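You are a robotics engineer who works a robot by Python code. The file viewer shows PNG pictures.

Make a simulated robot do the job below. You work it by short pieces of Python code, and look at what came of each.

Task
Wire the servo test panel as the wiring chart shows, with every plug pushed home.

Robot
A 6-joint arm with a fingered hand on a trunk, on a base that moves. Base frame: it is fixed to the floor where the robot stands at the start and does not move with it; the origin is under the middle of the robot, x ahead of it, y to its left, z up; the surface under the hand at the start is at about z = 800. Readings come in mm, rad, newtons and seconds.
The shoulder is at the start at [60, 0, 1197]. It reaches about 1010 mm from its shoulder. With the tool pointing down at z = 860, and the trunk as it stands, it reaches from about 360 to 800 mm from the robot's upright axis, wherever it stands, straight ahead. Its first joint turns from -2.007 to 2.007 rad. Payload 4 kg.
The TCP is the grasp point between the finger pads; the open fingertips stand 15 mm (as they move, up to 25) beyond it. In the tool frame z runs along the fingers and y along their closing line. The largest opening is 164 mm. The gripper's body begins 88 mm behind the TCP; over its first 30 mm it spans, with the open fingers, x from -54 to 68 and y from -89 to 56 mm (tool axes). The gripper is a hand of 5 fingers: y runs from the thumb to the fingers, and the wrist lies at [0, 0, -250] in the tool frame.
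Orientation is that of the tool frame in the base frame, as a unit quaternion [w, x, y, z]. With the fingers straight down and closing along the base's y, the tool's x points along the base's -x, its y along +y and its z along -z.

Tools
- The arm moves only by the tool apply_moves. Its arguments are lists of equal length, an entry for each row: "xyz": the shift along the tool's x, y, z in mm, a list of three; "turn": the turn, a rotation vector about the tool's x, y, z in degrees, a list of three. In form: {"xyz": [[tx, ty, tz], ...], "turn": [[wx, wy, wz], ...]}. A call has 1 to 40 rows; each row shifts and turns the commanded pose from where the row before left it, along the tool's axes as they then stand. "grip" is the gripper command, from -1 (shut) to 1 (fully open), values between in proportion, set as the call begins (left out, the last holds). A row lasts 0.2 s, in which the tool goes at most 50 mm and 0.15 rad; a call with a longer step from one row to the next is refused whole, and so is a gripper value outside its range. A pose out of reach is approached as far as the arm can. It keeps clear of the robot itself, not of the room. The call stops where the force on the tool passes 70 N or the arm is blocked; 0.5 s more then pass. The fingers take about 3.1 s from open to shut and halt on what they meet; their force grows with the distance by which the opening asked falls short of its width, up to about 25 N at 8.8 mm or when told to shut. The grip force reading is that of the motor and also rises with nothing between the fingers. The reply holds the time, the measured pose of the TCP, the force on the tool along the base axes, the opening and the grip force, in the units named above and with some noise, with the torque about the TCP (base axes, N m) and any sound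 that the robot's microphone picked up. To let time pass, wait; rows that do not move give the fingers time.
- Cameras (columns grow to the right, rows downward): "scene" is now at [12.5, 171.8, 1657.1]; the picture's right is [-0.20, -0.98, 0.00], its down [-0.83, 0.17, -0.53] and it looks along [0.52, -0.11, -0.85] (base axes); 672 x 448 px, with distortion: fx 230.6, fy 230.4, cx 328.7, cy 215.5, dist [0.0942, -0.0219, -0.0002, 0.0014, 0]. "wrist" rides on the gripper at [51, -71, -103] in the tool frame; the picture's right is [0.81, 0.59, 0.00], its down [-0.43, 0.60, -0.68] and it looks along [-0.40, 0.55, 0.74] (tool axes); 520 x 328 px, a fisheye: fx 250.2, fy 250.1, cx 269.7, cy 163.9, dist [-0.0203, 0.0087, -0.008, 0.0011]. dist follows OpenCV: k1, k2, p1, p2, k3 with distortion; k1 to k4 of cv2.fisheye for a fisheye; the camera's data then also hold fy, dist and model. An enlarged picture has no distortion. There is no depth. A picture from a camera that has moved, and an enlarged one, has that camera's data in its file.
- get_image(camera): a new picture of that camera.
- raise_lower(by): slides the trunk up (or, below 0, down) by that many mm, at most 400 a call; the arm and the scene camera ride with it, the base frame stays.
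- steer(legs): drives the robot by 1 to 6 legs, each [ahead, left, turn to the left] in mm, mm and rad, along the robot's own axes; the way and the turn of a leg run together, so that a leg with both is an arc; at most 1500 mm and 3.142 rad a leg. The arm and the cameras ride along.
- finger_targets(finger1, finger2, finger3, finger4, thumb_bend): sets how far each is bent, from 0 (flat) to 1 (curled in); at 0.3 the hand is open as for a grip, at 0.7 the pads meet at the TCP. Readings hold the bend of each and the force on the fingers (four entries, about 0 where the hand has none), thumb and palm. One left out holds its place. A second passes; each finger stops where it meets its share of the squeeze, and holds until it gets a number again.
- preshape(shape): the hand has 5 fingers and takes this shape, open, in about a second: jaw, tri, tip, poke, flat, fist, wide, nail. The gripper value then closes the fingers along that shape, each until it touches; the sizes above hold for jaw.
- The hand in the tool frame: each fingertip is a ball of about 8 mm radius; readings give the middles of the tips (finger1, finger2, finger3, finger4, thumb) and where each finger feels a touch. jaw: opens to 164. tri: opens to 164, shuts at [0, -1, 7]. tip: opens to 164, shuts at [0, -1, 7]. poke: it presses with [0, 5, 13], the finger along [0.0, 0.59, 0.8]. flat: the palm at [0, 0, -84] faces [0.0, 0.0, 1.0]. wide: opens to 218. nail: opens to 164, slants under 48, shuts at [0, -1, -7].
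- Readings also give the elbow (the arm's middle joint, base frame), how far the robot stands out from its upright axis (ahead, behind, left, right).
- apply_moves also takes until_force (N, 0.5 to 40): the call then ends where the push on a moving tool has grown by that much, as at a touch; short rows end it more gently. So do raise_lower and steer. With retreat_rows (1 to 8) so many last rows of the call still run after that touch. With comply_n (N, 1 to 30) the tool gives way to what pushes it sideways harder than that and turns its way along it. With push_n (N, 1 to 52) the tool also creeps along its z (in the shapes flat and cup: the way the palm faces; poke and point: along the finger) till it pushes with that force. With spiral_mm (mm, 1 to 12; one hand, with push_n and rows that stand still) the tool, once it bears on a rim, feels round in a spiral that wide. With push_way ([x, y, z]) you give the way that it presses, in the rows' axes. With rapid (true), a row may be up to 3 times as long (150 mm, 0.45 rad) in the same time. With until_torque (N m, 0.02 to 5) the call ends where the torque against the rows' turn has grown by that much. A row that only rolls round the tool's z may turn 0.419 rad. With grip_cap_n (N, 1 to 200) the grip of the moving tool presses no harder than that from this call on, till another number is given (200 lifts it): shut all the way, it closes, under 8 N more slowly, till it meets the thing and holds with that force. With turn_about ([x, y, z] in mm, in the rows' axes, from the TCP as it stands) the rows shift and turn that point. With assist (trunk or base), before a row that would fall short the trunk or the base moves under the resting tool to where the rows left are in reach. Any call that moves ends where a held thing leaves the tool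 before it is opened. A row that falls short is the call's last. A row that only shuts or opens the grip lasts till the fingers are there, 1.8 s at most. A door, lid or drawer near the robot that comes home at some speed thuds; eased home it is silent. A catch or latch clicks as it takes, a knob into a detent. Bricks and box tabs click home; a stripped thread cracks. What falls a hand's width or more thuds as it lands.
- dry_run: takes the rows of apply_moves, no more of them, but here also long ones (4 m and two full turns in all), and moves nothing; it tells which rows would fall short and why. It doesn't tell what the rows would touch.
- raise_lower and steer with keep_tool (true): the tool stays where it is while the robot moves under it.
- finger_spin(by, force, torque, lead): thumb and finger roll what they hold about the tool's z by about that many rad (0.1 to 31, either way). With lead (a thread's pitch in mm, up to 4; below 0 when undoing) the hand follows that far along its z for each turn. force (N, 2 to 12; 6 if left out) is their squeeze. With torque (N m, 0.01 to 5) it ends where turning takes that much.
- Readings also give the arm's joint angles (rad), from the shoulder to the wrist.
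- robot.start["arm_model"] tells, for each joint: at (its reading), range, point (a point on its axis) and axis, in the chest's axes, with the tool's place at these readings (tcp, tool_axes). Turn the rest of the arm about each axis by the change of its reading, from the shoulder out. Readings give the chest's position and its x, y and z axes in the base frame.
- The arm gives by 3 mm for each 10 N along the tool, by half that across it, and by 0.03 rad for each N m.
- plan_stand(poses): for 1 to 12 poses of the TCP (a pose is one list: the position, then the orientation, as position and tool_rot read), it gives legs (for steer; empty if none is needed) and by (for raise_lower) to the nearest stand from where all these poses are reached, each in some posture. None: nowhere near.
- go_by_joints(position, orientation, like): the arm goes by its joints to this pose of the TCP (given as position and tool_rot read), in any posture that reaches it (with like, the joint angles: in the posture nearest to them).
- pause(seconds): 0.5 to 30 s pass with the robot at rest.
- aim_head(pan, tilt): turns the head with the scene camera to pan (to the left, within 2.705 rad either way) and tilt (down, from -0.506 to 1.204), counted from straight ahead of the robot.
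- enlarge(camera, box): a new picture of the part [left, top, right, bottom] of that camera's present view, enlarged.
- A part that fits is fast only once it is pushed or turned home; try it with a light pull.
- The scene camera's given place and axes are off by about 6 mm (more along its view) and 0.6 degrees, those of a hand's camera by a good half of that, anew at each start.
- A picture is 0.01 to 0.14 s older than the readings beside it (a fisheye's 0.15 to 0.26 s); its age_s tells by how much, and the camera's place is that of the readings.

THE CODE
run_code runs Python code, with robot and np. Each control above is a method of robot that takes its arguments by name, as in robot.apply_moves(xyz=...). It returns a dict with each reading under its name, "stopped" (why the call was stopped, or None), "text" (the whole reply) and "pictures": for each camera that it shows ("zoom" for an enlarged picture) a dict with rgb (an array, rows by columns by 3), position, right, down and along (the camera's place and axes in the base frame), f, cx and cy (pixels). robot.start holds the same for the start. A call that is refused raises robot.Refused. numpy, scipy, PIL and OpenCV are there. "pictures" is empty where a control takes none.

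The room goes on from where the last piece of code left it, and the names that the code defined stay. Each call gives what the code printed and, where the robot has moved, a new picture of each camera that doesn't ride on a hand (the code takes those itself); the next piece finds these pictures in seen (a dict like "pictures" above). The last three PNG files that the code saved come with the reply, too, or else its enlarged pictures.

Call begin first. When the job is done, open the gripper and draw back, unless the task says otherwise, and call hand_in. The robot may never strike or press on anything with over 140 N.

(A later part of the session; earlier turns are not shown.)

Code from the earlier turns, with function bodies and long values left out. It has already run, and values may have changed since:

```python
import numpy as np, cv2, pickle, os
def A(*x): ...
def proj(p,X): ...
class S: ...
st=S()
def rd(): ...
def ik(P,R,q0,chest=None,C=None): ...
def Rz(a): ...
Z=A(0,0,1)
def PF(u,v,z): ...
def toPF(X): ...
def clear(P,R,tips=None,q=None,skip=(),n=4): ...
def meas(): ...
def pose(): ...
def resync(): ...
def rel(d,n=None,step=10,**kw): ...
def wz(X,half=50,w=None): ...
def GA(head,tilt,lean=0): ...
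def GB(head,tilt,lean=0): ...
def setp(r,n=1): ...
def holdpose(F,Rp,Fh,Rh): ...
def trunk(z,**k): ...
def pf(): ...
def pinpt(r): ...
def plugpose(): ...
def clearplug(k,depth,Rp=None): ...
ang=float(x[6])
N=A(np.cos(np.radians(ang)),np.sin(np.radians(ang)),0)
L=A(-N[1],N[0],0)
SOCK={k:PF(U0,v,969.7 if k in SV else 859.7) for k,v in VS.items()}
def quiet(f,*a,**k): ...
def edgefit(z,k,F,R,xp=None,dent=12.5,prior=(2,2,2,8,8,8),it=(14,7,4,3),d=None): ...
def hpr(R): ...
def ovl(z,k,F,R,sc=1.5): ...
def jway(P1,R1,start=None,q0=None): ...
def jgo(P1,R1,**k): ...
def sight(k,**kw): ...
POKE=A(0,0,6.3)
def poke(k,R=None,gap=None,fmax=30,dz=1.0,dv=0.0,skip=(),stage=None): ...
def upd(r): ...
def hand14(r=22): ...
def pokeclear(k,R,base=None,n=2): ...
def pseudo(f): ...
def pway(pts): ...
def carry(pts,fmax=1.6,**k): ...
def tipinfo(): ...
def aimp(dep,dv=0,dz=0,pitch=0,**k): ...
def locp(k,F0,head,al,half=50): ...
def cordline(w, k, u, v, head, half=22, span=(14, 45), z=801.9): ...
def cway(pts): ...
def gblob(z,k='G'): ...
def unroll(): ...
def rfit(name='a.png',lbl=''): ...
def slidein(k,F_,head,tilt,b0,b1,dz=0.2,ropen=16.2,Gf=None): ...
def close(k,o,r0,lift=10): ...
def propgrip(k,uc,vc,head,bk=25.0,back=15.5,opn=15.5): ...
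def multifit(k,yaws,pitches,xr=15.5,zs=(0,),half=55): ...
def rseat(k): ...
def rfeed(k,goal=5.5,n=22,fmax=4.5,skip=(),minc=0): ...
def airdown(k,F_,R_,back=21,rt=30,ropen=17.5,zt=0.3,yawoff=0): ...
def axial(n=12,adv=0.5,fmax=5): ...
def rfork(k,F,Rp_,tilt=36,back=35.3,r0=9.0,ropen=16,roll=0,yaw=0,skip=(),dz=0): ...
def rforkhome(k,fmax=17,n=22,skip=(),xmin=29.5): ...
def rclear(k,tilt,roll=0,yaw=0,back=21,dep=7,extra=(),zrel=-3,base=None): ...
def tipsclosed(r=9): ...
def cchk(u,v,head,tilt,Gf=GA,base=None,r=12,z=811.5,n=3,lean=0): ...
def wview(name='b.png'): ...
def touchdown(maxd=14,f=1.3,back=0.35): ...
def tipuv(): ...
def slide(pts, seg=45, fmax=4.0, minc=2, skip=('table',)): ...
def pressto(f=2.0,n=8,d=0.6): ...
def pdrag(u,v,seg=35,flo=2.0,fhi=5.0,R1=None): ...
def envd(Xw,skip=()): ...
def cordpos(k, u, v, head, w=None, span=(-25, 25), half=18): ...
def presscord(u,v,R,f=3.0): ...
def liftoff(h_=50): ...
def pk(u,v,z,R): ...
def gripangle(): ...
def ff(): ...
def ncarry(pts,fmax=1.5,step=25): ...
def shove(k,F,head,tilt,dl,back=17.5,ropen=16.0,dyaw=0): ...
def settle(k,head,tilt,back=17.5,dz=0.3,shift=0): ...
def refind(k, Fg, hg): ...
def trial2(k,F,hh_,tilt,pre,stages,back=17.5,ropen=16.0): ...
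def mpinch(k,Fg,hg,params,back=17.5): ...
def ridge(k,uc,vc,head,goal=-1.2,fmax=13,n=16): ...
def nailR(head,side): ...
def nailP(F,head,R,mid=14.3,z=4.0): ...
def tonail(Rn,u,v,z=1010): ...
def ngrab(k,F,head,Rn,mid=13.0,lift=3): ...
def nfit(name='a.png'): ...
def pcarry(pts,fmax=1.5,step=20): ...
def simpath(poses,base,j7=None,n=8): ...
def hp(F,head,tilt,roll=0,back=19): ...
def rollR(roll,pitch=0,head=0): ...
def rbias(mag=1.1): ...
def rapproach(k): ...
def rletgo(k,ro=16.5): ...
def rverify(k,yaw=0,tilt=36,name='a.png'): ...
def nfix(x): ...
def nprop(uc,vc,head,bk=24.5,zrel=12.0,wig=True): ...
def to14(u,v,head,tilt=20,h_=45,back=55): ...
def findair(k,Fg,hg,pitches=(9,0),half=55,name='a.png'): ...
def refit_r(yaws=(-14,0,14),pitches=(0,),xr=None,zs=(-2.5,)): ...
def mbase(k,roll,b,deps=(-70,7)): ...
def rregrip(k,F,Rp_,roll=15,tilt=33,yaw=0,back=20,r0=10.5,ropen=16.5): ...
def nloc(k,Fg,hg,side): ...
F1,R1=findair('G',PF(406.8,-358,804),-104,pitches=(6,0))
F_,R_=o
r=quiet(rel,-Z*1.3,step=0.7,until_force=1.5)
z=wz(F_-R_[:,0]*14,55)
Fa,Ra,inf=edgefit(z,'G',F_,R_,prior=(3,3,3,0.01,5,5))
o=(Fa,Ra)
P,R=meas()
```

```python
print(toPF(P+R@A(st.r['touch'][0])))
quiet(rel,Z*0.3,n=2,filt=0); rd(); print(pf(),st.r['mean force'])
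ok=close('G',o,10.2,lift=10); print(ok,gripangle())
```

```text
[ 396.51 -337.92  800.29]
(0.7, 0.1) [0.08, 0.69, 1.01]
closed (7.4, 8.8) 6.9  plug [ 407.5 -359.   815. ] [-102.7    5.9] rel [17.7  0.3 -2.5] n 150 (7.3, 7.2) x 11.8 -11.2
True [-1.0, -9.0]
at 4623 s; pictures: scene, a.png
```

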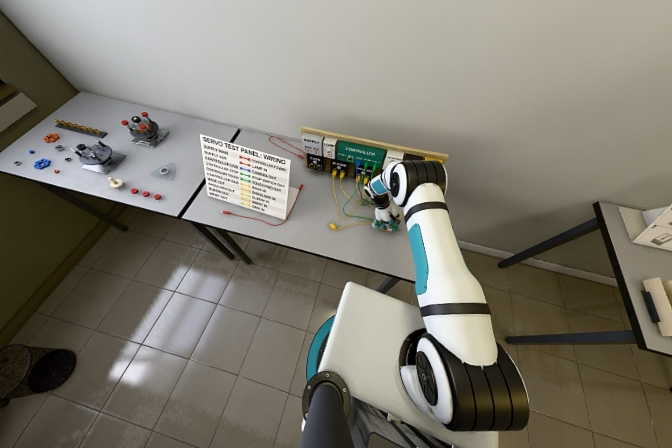

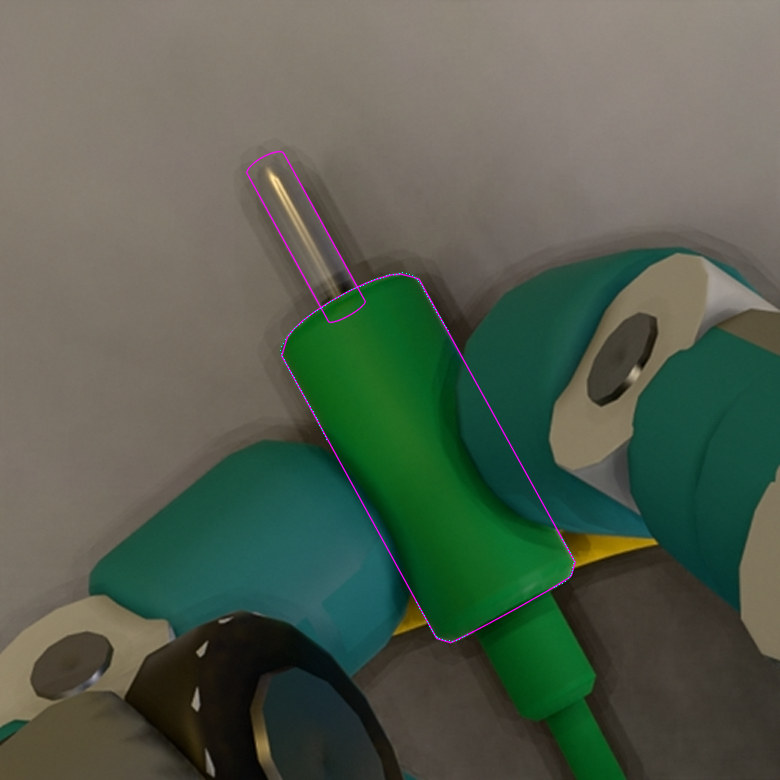

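```python
print(pseudo(simpath)); print(pseudo(pway))
for b in ([-130,-600,1110],[-130,-650,1110],[-130,-650,1200],[-130,-680,1110]):
    poses=[holdpose(PF(407,-359,900),Rz(ang-100),st.Fh,st.Rh),holdpose(PF(450,-400,950),Rz(ang-50),st.Fh,st.Rh),holdpose(PF(520,-415,970),Rz(ang),st.Fh,st.Rh),holdpose(SOCK['SS']-N*6,Rz(ang),st.Fh,st.Rh)]
    print(b,simpath(poses[1:],b,j7=-1.0))
print(clear(*poses[-1])[:3])
```

```text
A base ()1 =>ch solve poses 0 [] 'chest' ch map1 ()1 unpack_s =>m, q lis0 =>mm
  q JNN ret None
  zip poses None -1 binary_s poses 1 None binary_s ()2 get_iter for_iter unpack_s unpack_s =>P0, R0 unpack_s =>P1, R1 end_for
  Rot .from_matrix|self R0 .T R1 @ ()1 .as_rotvec|self ()0 =>w_ 9 =>mseg 0 =>dq 9 =>s6
  range 1 n 1 + ()2 get_iter for_iter =>i end_for
  ik P0, P1 P0 - i * n / + R0 rv w_ i * n / False ()2 @ q, ch ('chest',) ()4 unpack_s =>q2 =>e =>m max dq abs A q2 ()1 q - ()1 .max|self ()0 ()2 =>dq A q2 ()1 =>q min mseg e 2 bool(<) JF m J -9 ()2 =>mseg min s6 abs q 5 [] ()1 ()2 =>s6 J
  mm .append|self round mseg 2 ()2 round dq 2 ()2 round s6 2 ()2 tup3 ()1 J
  mm np .round|self q 1 ()2 tup2 ret 
  swap
  pose ()0 lis1 pts get_iter u v z h_ p swap lis0 swap get_iter for_iter unpack_s =>u, v =>z, h_ =>p holdpose PF u, v z ()3 Rz ang h_ + ()1 Ry p ()1 @ st .Fh st .Rh ()4 list_app J end_for swap =>p =>h_ =>z =>v =>u + ret  swap =>p =>h_ =>z =>v =>u reraise
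[-130, -600, 1110] ([(0.48, np.float64(0.21), np.float64(0.3)), (0.63, np.float64(0.05), np.float64(0.31))], array([-0.4,  0.6,  0. ,  1.5, -0.5,  0.4, -2.4]))
[-130, -650, 1110] ([(0.41, np.float64(0.18), np.float64(0.37)), (0.71, np.float64(0.05), np.float64(0.38))], array([-0.5,  0.7,  0. ,  1.4, -0.6,  0.4, -2.3]))
[-130, -650, 1200] ([(0.51, np.float64(0.09), np.float64(0.29)), (0.79, np.float64(0.07), np.float64(0.29))], array([-0.5,  0.8,  0. ,  1.4, -0.8,  0.3, -2. ]))
[-130, -680, 1110] ([(0.36, np.float64(0.17), np.float64(0.41)), (0.74, np.float64(0.05), np.float64(0.42))], array([-0.5,  0.7,  0. ,  1.4, -0.6,  0.5, -2.3]))
[(6.8, 'stop', 'f5l0'), (14.3, 'upper', 'f4l2'), (27.5, 'cam', 'f4l0')]
at 4623 s; pictures: none, as the robot has not moved
```

```python
ok=carry([(407,-359,850,-103,4),(420,-370,905,-85,0),(440,-390,935,-65,0)])
print(st.r['joint angles'])
if ok:
    r=robot.steer(legs=[[5,-250,0]],keep_tool=True); upd(r); rd(); resync()
    print(r['stopped'],st.r['robot x, y, heading'],st.r['joint angles'],pf())
    trunk(1140,keep_tool=True); print(st.r['joint angles'],pf()); rfit()
```

```text
(407, -359, 850, -103, 4) F [-0.2  0.  -0.3] (7.3, 7.3)
(420, -370, 905, -85, 0) F [ 0.   0.2 -0.1] (7.1, 7.2)
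(440, -390, 935, -65, 0) F [ 0.2  0.1 -0.4] (7.0, 7.0)
[-0.403, 0.993, 0.0, 1.756, -1.19, 0.721, -0.606]
None [-126.0, -642.0, 0.02] [-0.768, 1.236, 0.0, 1.18, -0.744, 1.066, -0.81] (6.8, 7.1)
trunk None [-124.9, -639.1, 1141.8]
[-0.768, 0.855, 0.0, 1.335, -0.677, 1.239, -0.97] (6.5, 7.0)
 plug [ 441.4 -387.8  934.7] [-68.8   0.6] rel [17.6  0.3 -3.3] n 157 (6.5, 7.0) x 11.8 -11.9
at 4639 s; pictures: scene, a.png
```

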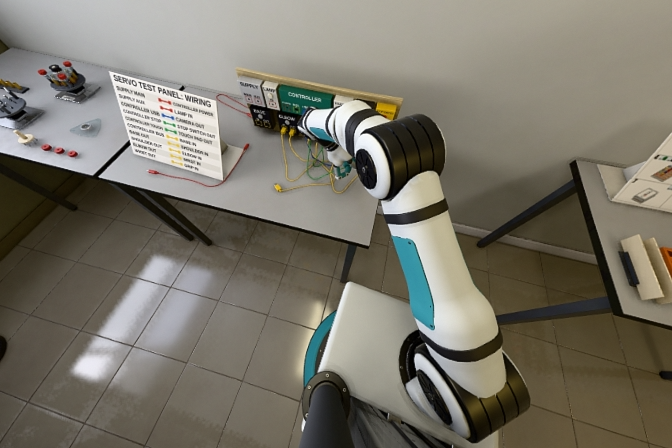

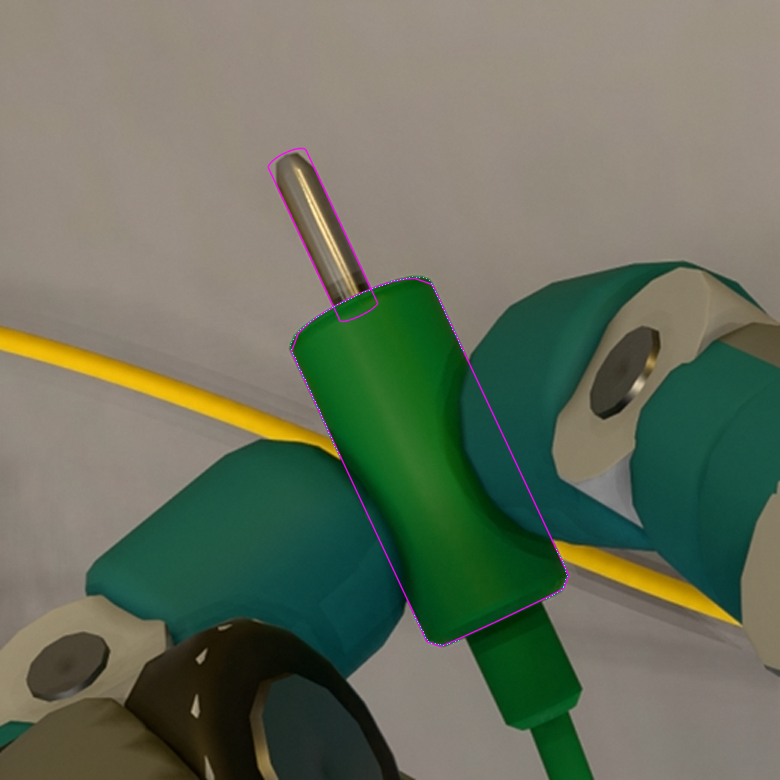

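```python
ok=carry([(490,-410,960,-25,0),(555,-415,969.7,0,0)])
print(st.r['joint angles']); rfit()
st.sk='SS'; st.T=SOCK['SS'].copy()
print(pseudo(sight)); print(pseudo(aimp))
d=sight('SS'); print(d)
```

```text
(490, -410, 960, -25, 0) F [0.6 0.1 0.2] (6.4, 6.9)
(555, -415, 969.7, 0, 0) F [ 0.1  0.4 -0. ] (6.3, 6.8)
[-0.475, 0.56, 0.0, 1.763, -0.888, 0.267, -1.995]
 plug [ 554.8 -415.8  970.7] [-3.3 -4.4] rel [18.   0.4 -3.4] n 155 (6.3, 6.8) x 11.7 -11.9
  getattr st 'sk' None ()3 k bool(!=) JF k st =>sk SOCK k [] .copy|self ()0 st =>T
  sockobs None 0.6 9 ()3 unpack_s =>w =>ob w 'position' [] =>p toPF st .T SOCK k [] - ()1 =>d0
  ob to_bool JT print 'no sight' ()1 ret None
  d0 ob p tup3 <fn> set_func =>f
  least_squares f d0 'soft_l1' 2 ('loss', 'f_scale') ()4 =>s, s .x st =>d SOCK k [] PF s .x ()0 + st =>T
  print 'sight' s .x 'rms %.2f' f s .x ()1 None -3 binary_s .std|self ()0 0.08 * % ' ' .join|self <fn> ob get_iter ()0 ()1 ()4 s .x ret 
  Rz ang ()1 Ry pitch ()1 @ =>Rp
  goplug st .T N dep * + L dv * + Z dz * + Rp A DIM st .k [] 'Lm' [] 0 0 ()3 @ - Rp tup2 map0 k dict_mer ()1 ret 
sight [ 2.08 -0.34 -0.74] rms 0.06 SS GO
[ 2.08 -0.34 -0.74]
at 4644 s; pictures: scene, a.png
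```

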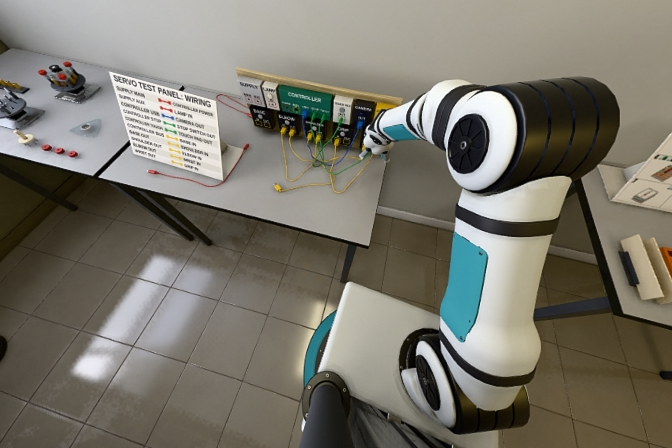

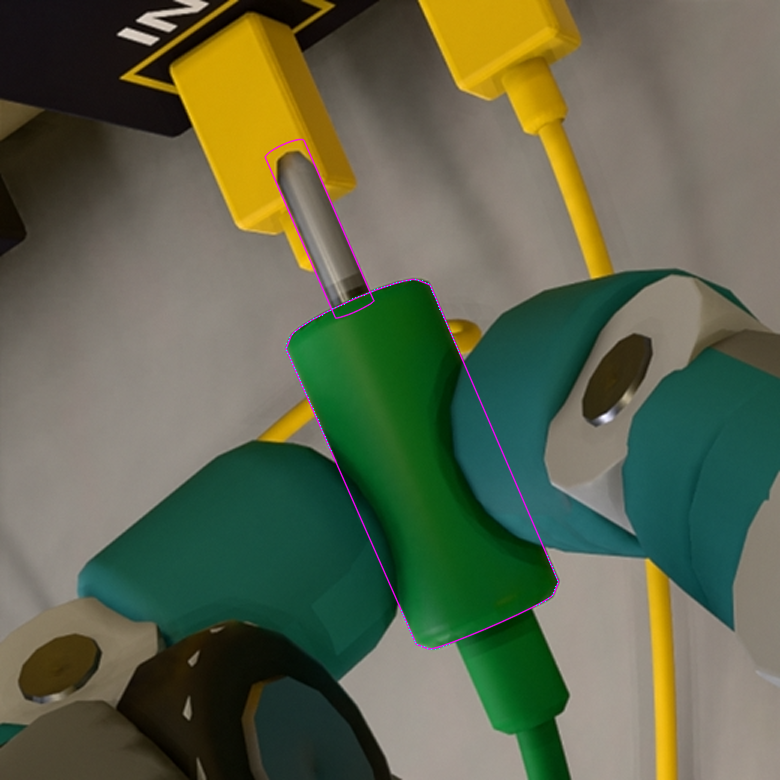

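```python
for dep in (0,3,5,6,7):
    m,e,c=clearplug('SS',dep); print(dep,m,e,c[:2])
P,R=holdpose(SOCK['SS'],Rz(ang),st.Fh,st.Rh)
print(np.degrees(np.arccos(-R[2,2])), ik(P,R,A(st.r['joint angles']))[0])
```

```text
0 0.36 0.0 [(12.0, 'stop', 'f5l0'), (23.3, 'upper', 'f4l2')]
3 0.35 0.0 [(9.1, 'stop', 'f5l0'), (20.3, 'upper', 'f4l2')]
5 0.34 0.0 [(7.1, 'stop', 'f5l0'), (18.3, 'upper', 'f4l2')]
6 0.34 0.0 [(6.2, 'stop', 'f5l0'), (17.3, 'upper', 'f4l2')]
7 0.34 0.0 [(5.2, 'stop', 'f5l0'), (16.3, 'upper', 'f4l2')]
34.314915432305504 [-0.41  0.74  0.    1.43 -0.29  0.4  -2.68]
at 4644 s; pictures: none, as the robot has not moved
```

```python
rapproach('SS')
print(st.r['joint angles'], clear(*pose())[:2])
```

```text
sight [0.88 0.48 0.36] rms 0.03 SS GO
 plug [ 586.4 -415.4  968.8] [-0.  0.] rel [18.   0.5 -3.6] n 156 (6.3, 6.8) x 11.7 -11.9
no sight
 plug [ 601.3 -414.6  968.9] [-0.1 -0.3] rel [18.   0.5 -3.7] n 158 (6.5, 6.9) x 11.7 -11.9
bias 0.41 -1.01 gap 17.1 [-3.   0.3 -1.3] [-0.1  0.3] [ 0.   0.2 -0.1] (6.3, 6.8)
[-0.417, 0.695, 0.0, 1.494, -0.321, 0.393, -2.642] [(13.6, 'stop', 'f5l0'), (25.4, 'upper', 'f4l2')]
at 4649 s; pictures: scene, a.png
```

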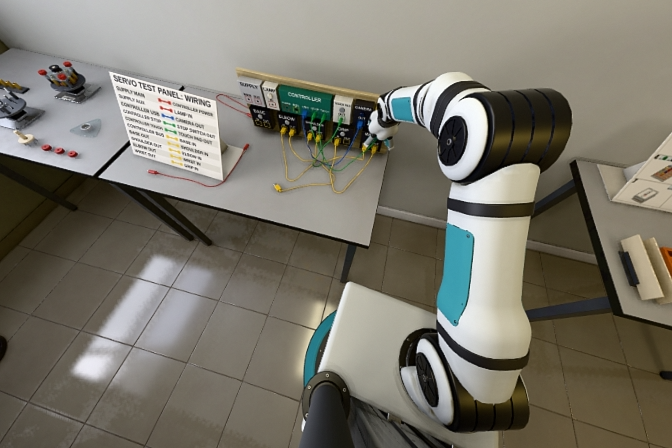

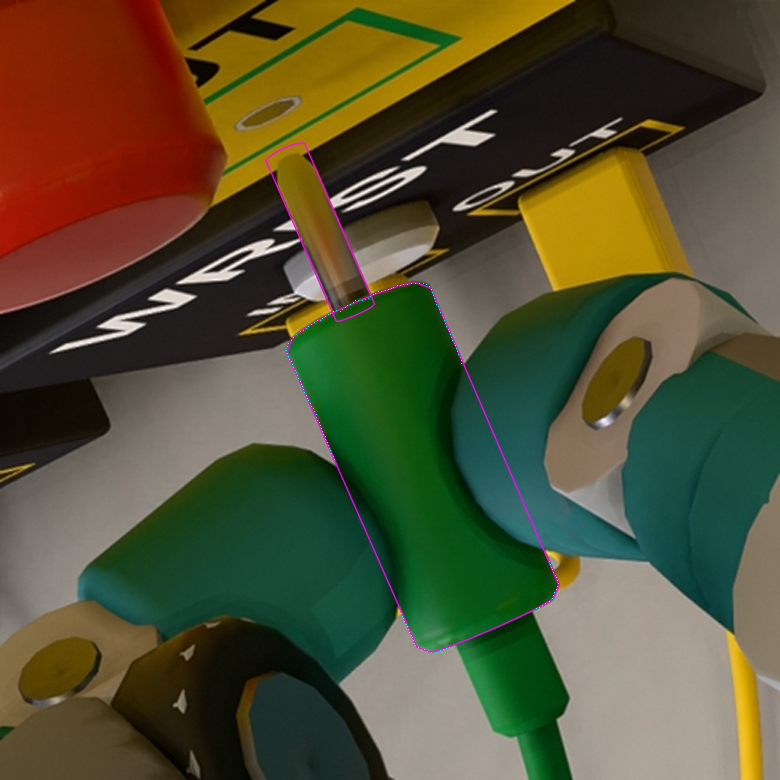

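```python
print(pseudo(ovl)); print(pseudo(rbias))
z=wz(st.T,18)
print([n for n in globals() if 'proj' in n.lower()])
```

```text
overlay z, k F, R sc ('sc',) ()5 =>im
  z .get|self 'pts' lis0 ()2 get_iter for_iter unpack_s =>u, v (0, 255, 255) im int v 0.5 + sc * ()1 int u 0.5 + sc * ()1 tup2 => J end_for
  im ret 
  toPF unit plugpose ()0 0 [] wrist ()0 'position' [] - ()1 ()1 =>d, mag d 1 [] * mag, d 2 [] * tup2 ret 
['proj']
at 4649 s; pictures: 10015_zoom.png
```

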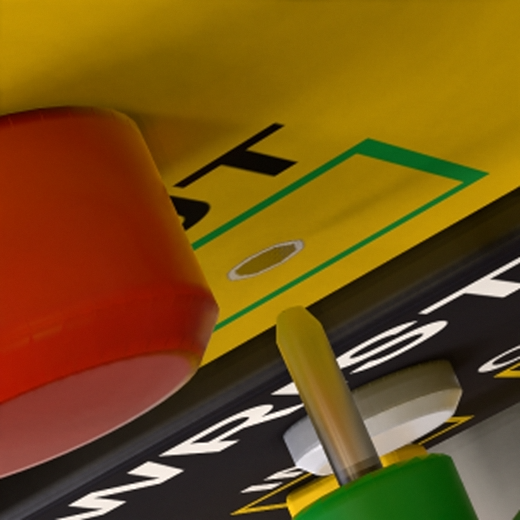

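```python
print(pseudo(proj))
F_,Rp_=plugpose(); tip=F_+Rp_[:,0]*14.1
for nm,X in (('T',st.T),('tip',tip),('tip+3',tip+N*3),('T+z',st.T+Z),('T+v',st.T+L),('T+u',st.T+N)):
    print(nm,np.round(proj(z,X),1))
```

```text
np .array X float ()2 =>X, X .shape None -1 binary_s =>sh, X .reshape|self -1 3 ()2 =>X
  X np .array p 'position' [] ()1 - camR p ()1 .T @ =>c
  np .where c None None sli2 2 tup2 [] 1e-06 > c None None sli2 2 tup2 [] 1e-06 ()3 =>z
  c None None sli2 0 tup2 [] z / =>x, c None None sli2 1 tup2 [] z / =>y
  p .get|self 'model' ()1 =>m
  m 'fisheye' bool(==) JF
  p 'dist' [] =>k np .hypot c None None sli2 0 tup2 [] c None None sli2 1 tup2 [] ()2 1e-12 + =>rr np .arctan2 rr, c None None sli2 2 tup2 [] ()2 =>th
  th 1 k 0 [] th 2 ** * + k 1 [] th 4 ** * + k 2 [] th 6 ** * + k 3 [] th 8 ** * + * =>td
  td, c None None sli2 0 tup2 [] * rr / =>x, td c None None sli2 1 tup2 [] * rr / =>y J
  m 'radial' bool(==) JF
  p 'dist' [] unpack_s =>k1, k2 =>p1, p2 =>k3 np .minimum x, x * y, y * + 4.0 ()2 =>r2 1 k1 r2 * + k2 r2 2 ** * + k3 r2 3 ** * + =>g
  x g * 2 p1 * x * y * + p2 r2 2 x * x * + * + y g * p1 r2 2 y * y * + * + 2 p2 * x * y * + =>y, x
  np .stack p 'cx' [] p 'f' [] x * + p 'cy' [] p .get|self 'fy' p 'f' [] ()2 y * + lis2 -1 ()2 .reshape|self sh (2,) + ()1 ret 
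T [262.8 261.8]
tip [285.2 304.6]
tip+3 [267.8 265.2]
T+z [256.5 261. ]
T+v [251.4 268.4]
T+u [256.9 248.5]
at 4649 s; pictures: none, as the robot has not moved
```

```python
out=rfeed('SS',goal=7.5,fmax=4.8,minc=3.0)
```

```text
gap 15.7 tip[-1.6  0.3 -1.3] hp[-0.1  0.2] rel[18.   0.5 -3.7] n159 F[-0.2  0.2 -0.2] (6.4, 6.9) 
gap 14.1 tip[ 0.   0.4 -1.4] hp[-0.   0.4] rel[17.9  0.5 -3.7] n158 F[ 0.4 -0.2 -0.1] (6.3, 6.8) 
gap 13.4 tip[ 0.7  0.4 -1.5] hp[-0.   0.4] rel[17.9  0.5 -3.7] n158 F[ 0.5 -0.   0. ] (6.4, 6.9) 
gap 12.8 tip[ 1.3  0.3 -1.5] hp[-0.1  0.4] rel[18.   1.3 -4.3] n159 F[-0.1  0.3  0.2] (6.4, 6.9) 
gap 12.1 tip[ 2.   0.7 -0.9] hp[ 0.6 -0.6] rel[17.6  1.6 -4.4] n158 F[-0.1 -0.2  0. ] (6.4, 7.0) 
gap 11.4 tip[ 2.7  0.5 -0.9] hp[-0.2 -0.1] rel[17.6  1.6 -4.4] n158 F[-0.1 -0.2  0.2] (6.4, 6.9) 
gap 11.3 tip[ 2.8  0.6 -1.4] hp[0.1 0.8] rel[17.2  1.6 -4.6] n152 F[-0.8 -0.2 -0. ] (6.7, 7.1) 
gap 10.8 tip[ 3.3  0.9 -1.4] hp[0.6 0.4] rel[17.1  1.6 -4.6] n152 F[-1.  0. -0.] (6.6, 7.3) 
gap 10.3 tip[ 3.8  0.8 -1.5] hp[-0.1 -0. ] rel[17.2  2.4 -4.6] n153 F[-2.4  0.   0.3] (6.9, 7.4) 
gap 9.8 tip[ 4.3  0.8 -1.4] hp[ 0.1 -0.2] rel[16.8  2.4 -4.7] n151 F[-3.   0.4  0.4] (6.8, 7.5) 
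gap 9.1 tip[ 5.   0.8 -2. ] hp[0.  0.8] rel[16.6  1.5 -4.8] n147 F[-2.9  0.3  0.3] (7.0, 7.5) 
gap 8.6 tip[ 5.5  1.1 -1.8] hp[ 0.2 -0.4] rel[17.3  1.4 -4.9] n150 F[-3.9  0.4  0.5] (7.1, 7.6) (2.4, 'stop', 'f5l0')
near
at 4662 s; pictures: scene, a.png
```

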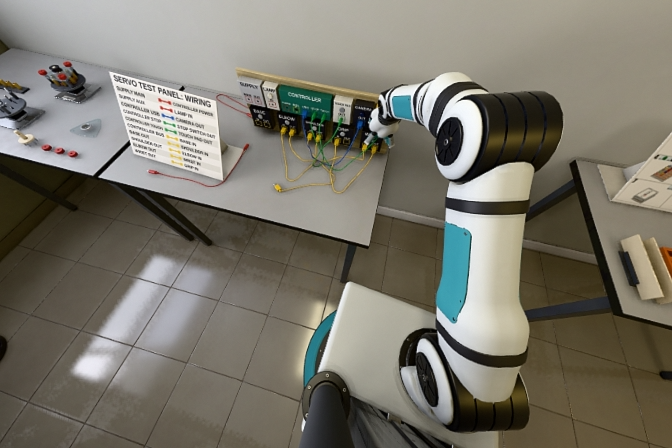

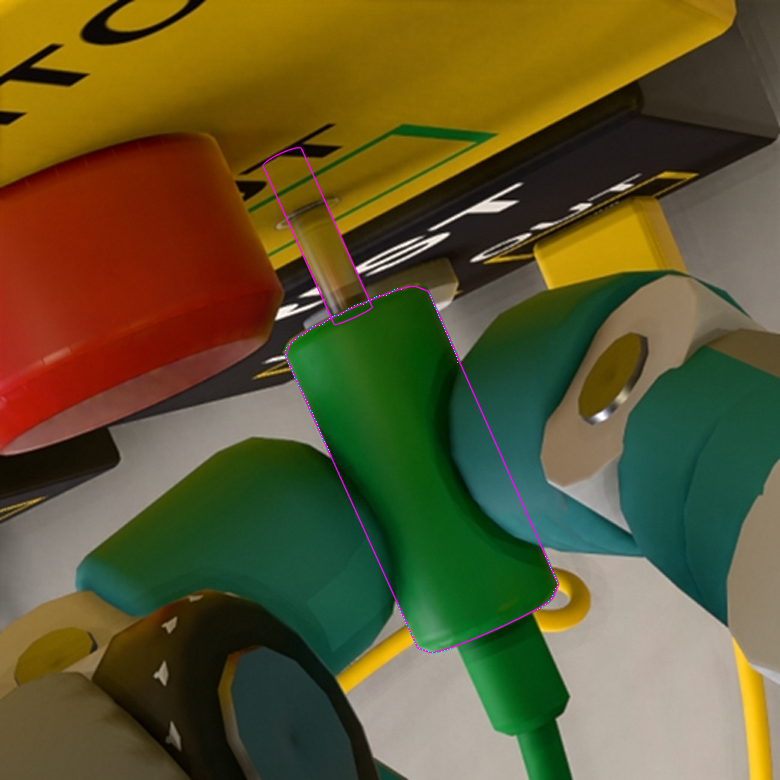

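```python
print(st.r['touch'], {k:v for k,v in st.r.items() if 'force' in k})
F_,Rp_=rletgo('SS'); print(st.gap)
```

```text
[[7.3, -0.8, 9.6], None, None, [-4.7, -3.4, 8.3], None] {'ft_force': [-4.0, 0.3, 0.7], 'mean force': [-3.89, 0.0, 0.48], 'grip_force': 7.2, 'finger forces': [7.1, 0.1, 0.0, 7.6, 0.0, 0.1]}
open (0.0, 0.0)
in socket [-9.5  1.4 -1.2] [-4.8 -5.2] 290 0.031
9.52056439541809
at 4666 s; pictures: scene, a.png
```

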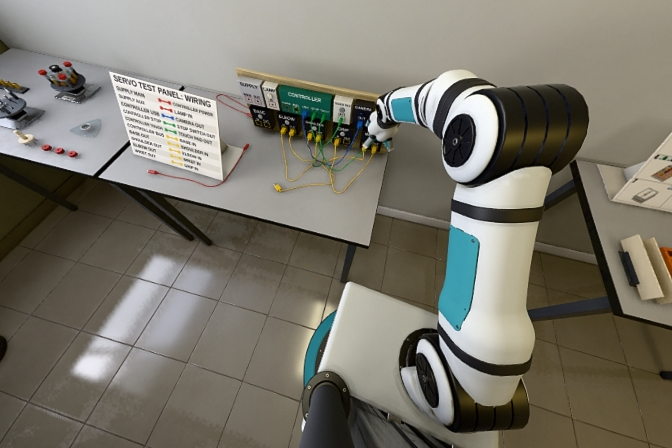

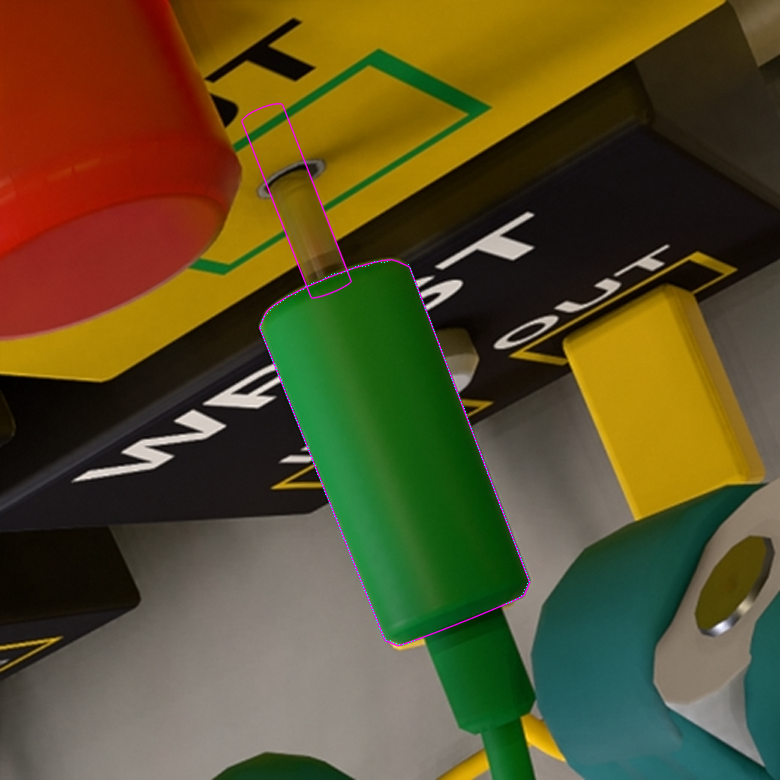

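```python
for tilt in (40,44,48):
    for back in (20,22):
        print(tilt,back,rclear('SS',tilt,0,0,back,dep=9.5,zrel=-2))
print(pokeclear('SS',GB(0,48)),pokeclear('SS',GB(0,54)))
```

```text
40 20 (0.89, [(7.7, 'stop', 'f5l0'), (16.1, 'upper', 'f1l2'), (29.0, 'cam', 'f4l0')])
40 22 (0.9, [(9.7, 'stop', 'f5l0'), (18.1, 'upper', 'f1l2'), (30.6, 'cam', 'f4l0')])
44 20 (0.99, [(11.1, 'stop', 'f5l0'), (16.1, 'upper', 'f4l2'), (30.6, 'plugCAM', 'f4l1')])
44 22 (0.99, [(13.1, 'stop', 'f5l0'), (18.1, 'upper', 'f1l2'), (31.1, 'plugCAM', 'f4l1')])
48 20 (0.95, [(14.4, 'stop', 'f5l0'), (16.1, 'upper', 'f1l2'), (30.5, 'plugCAM', 'f4l1')])
48 22 (0.94, [(16.4, 'stop', 'f5l0'), (18.1, 'upper', 'f1l2'), (31.1, 'plugCAM', 'f4l1')])
(0.92, [(12.8, 'stop', 'f2l1'), (18.0, 'upper', 'f2l1')], array([-0.47,  0.68,  0.  ,  1.65, -1.52,  0.28,  1.79])) (0.73, [(16.3, 'stop', 'f2l1'), (22.9, 'upper', 'f2l1')], array([-0.48,  0.69,  0.  ,  1.71, -2.01,  0.35,  2.27]))
at 4666 s; pictures: none, as the robot has not moved
```

```python
rregrip('SS',F_,Rp_,roll=0,tilt=42,yaw=-2,back=21,r0=10.4)
```

```text
fit [-9.1  0.8 -2.2] [-4.7 -5.2] 216 (0.1, 0.1)
gap 9.6 [ 4.4 -1.  -0.5] [-4.1 -7.4] [20.1  0.6 -1.7] 157 [-0.2  0.5  0.2] (3.5, 3.8) [-10.0, -3.0]
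at 4672 s; pictures: scene, a.png
```

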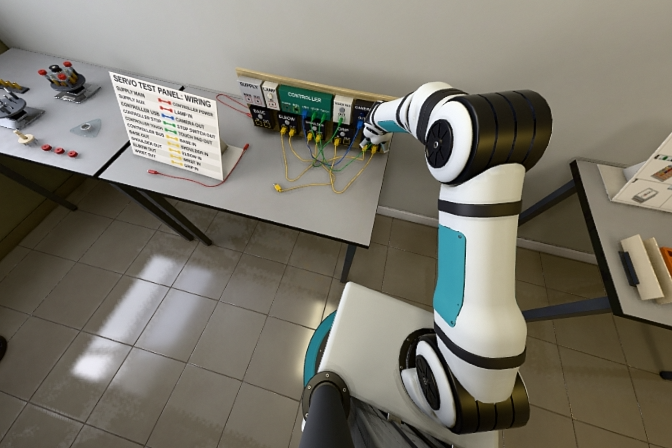

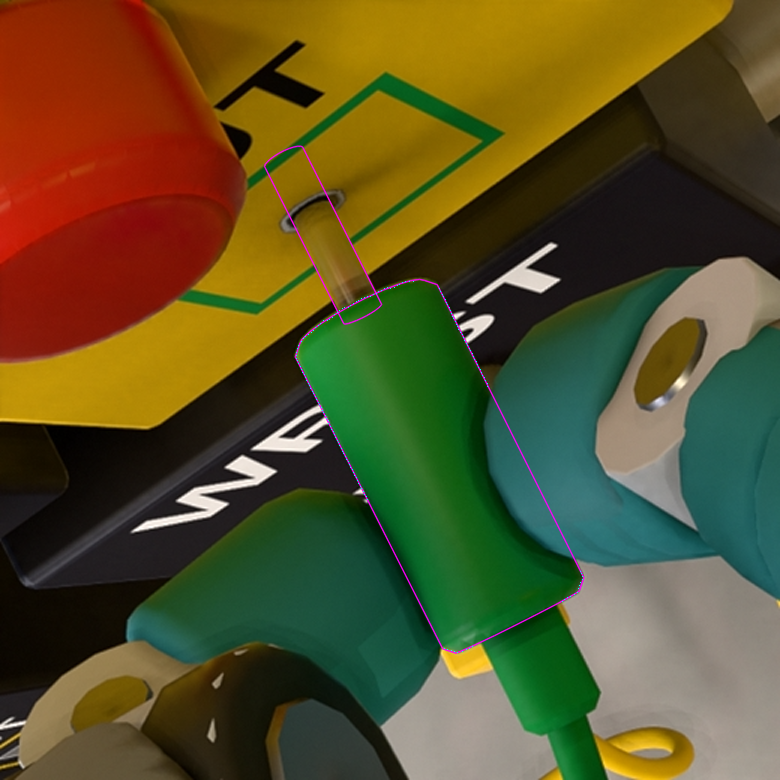

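```python
setp(9.6); rd(); print(pf(),gripangle())
out=rfeed('SS',goal=5.5,fmax=5.0,minc=3.0)
```

```text
(6.8, 5.8) [-6.0, 10.0]
gap 10.3 tip[ 3.8 -0.3 -0.9] hp[-0.6 -5.5] rel[19.   0.4 -1.7] n158 F[-2.6 -0.5 -0.1] (5.3, 5.0) 
gap 9.7 tip[ 4.3 -0.7 -0.9] hp[-1.1 -4.7] rel[18.7  0.5 -1.9] n152 F[-3.4 -0.3 -0.1] (5.5, 5.1) 
gap 8.7 tip[ 5.3 -1.  -0.1] hp[-4.7 -4.7] rel[18.4 -0.2 -2. ] n149 F[-2.4 -0.4 -0.1] (4.0, 3.6) 
gap 7.5 tip[ 6.6  0.3 -0.7] hp[ 1.8 -1.8] rel[17.9  0.5 -2. ] n121 F[-2.9 -0.3 -0.3] (5.7, 5.9) 
gap 6.5 tip[ 7.6  0.9 -0.9] hp[ 2.  -1.1] rel[18.4  0.9 -1.8] n120 F[-2.8  0.3 -0.3] (5.7, 6.0) 
gap 5.5 tip[ 8.5  1.  -1.2] hp[1.1 0. ] rel[18.4  0.8 -1.8] n117 F[-2.7 -0.6 -0.5] (5.7, 6.0) 
gap 5.6 tip[ 8.5  0.5 -1.4] hp[ 0.1 -0.1] rel[18.2  0.8 -1.7] n120 F[-4.4 -0.2 -0.6] (6.2, 5.9) 
gap 4.9 tip[ 9.2  0.6 -0.5] hp[ 0.5 -1.9] rel[18.2  0.5 -1.5] n127 F[-4.6  0.  -0.2] (6.0, 6.1) 
in
at 4683 s; pictures: scene, a.png
```

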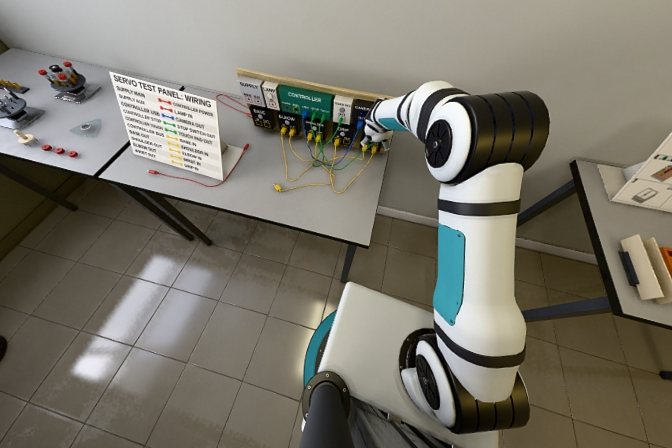

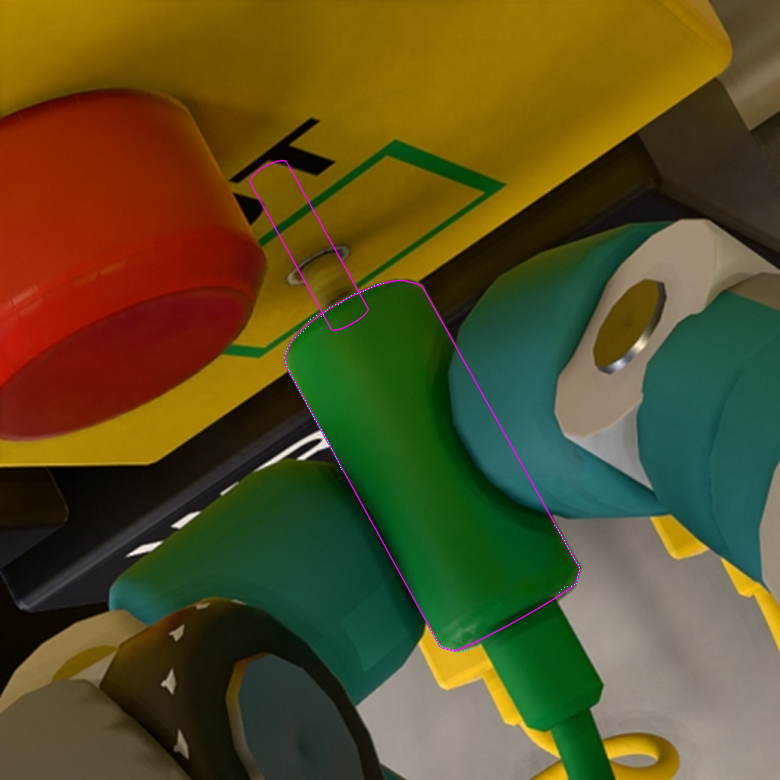

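```python
F_,Rp_=rletgo('SS'); print(st.gap)
print(pseudo(jgo)); print(pseudo(jway))
```

```text
open (0.1, 0.0)
in socket [-5.2  0.6 -1.2] [0.3 0.7] 252 0.055
5.168610853319991
  runway jway P1, R1 ()2 tup1 map0 k dict_mer ()1 ret 
  start copy to_bool JT pose ()0 unpack_s =>P0, R0 q0 JNN A st .r 'joint angles' [] ()1 J q0 =>q0 solve P1, R1 ()2 unpack_s =>m, q1
  m 0.02 bool(<) JF Exception 'no posture ' m format_s ' ' q1 format_s str4 ()1 raise_va
  np .array|self st .r 'chest axes' [] ()1 .T =>C max 2 int np .abs|self q1, q0 - ()1 .max|self ()0 0.25 / ()1 1 + ()2 =>n, P0 R0 tup2 lis1 =>way
  range 1 n ()2 get_iter for_iter =>i end_for
  i, n / =>t, way .append|self P0 A P1 ()1 P0 - t * + C fk_chest q0, q1 q0 - t * + ()1 1 [] @ tup2 ()1 J
  way A P1 ()1 R1 tup2 lis1 + ret
at 4687 s; pictures: scene, a.png
```

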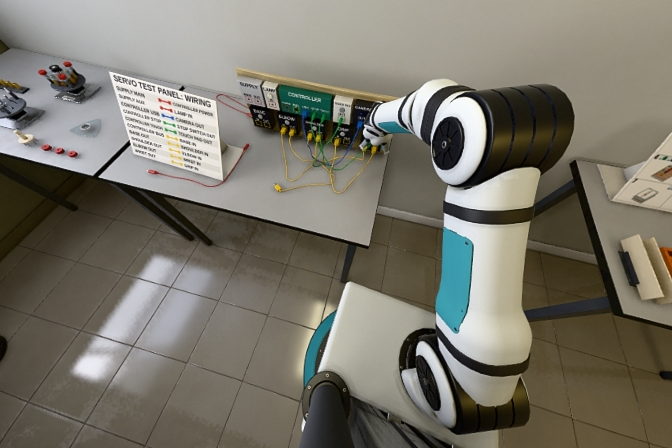

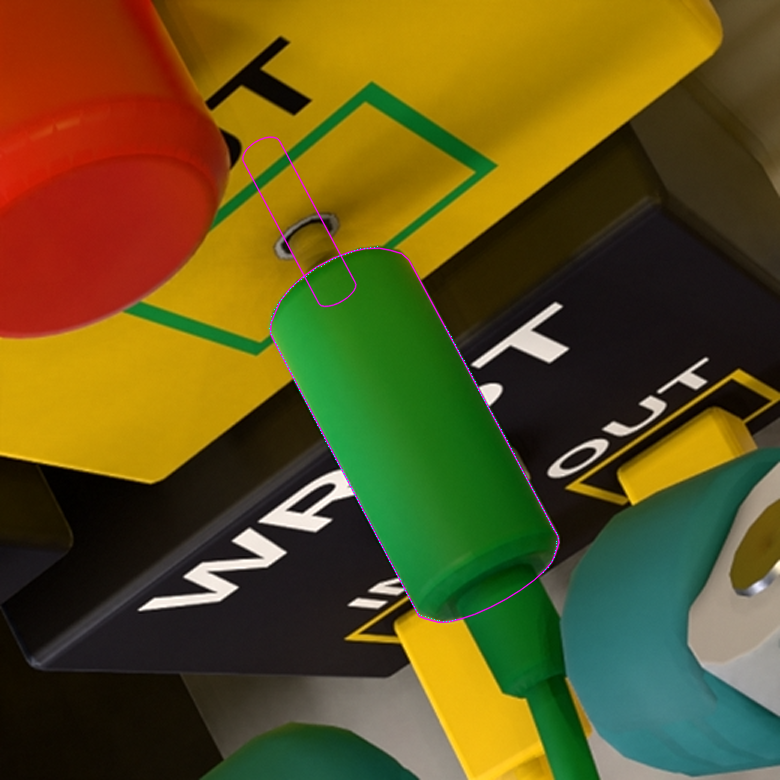

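```python
rel(-N*30+Z*10,step=10); rd()
Rp=GB(0,50); Pc=SOCK['SS']-N*(st.gap+28.23+7)-Rp@POKE
ok=poke('SS',R=Rp,dz=0,fmax=22,stage=Pc-N*75+Z*55)
print(ok)
```

```text
no sight
poke -53:3 -51:4 -50:5 -49:6 -47:8 -45:11 -44:12 -42:11 end [-41.94   1.21  -0.58] [-12.14   0.94   0.1 ] SNAP
True
at 4718 s; pictures: scene, 10187_zoom.png, 10188_zoom.png, 10189_zoom.png
```

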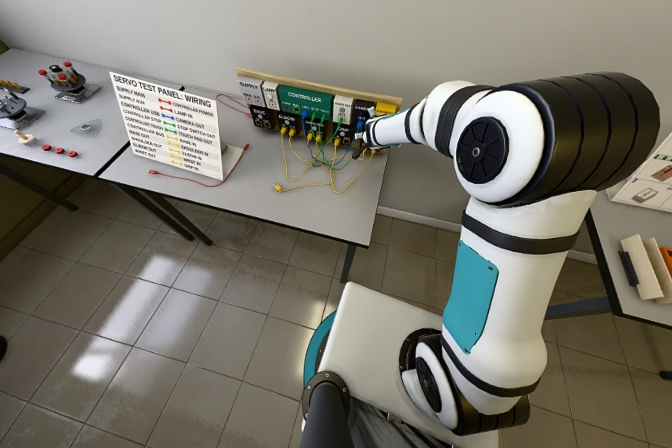

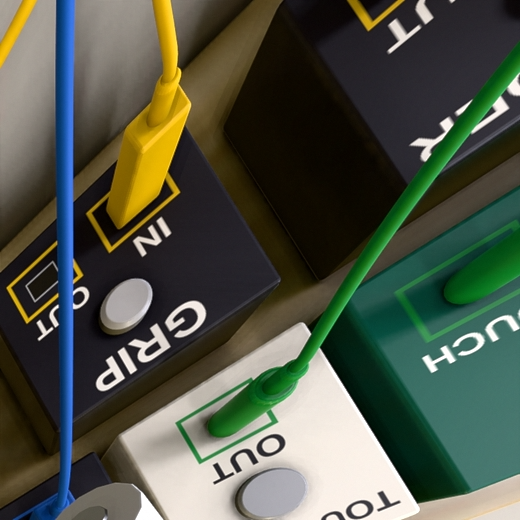

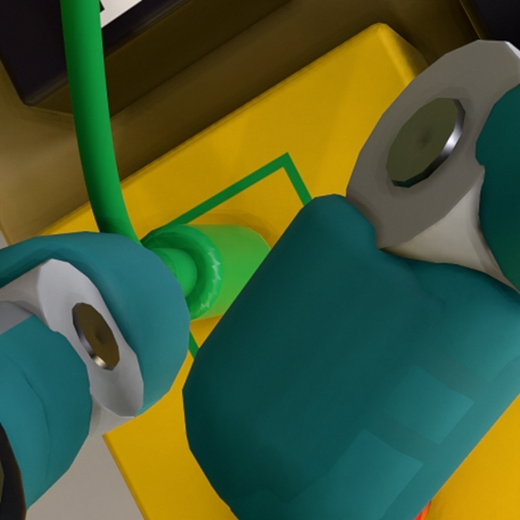

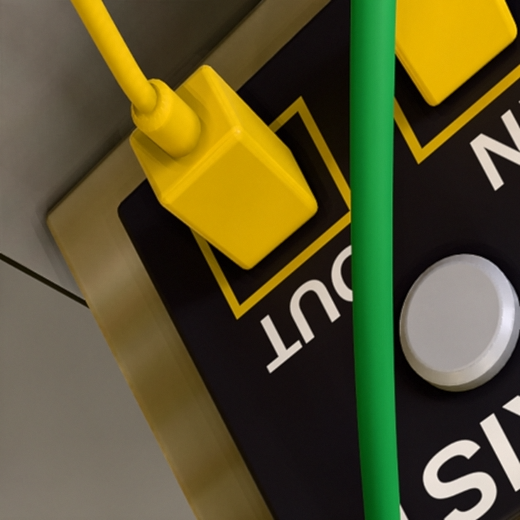

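```python
rel(-N*40+Z*10,step=12); rd()
hand14(22)
Rv=GA(0,42); Pv=SOCK['SS']-N*120+Z*60-Rv@pinpt(15)
jgo(Pv,Rv); rd()
print(rverify('SS',tilt=42))
```

```text
no sight
in socket [ 1.8  0.4 -0.5] [ 0.2 -0. ] 176 0.051
-1.794263741464242
at 4735 s; pictures: scene, a.png
```

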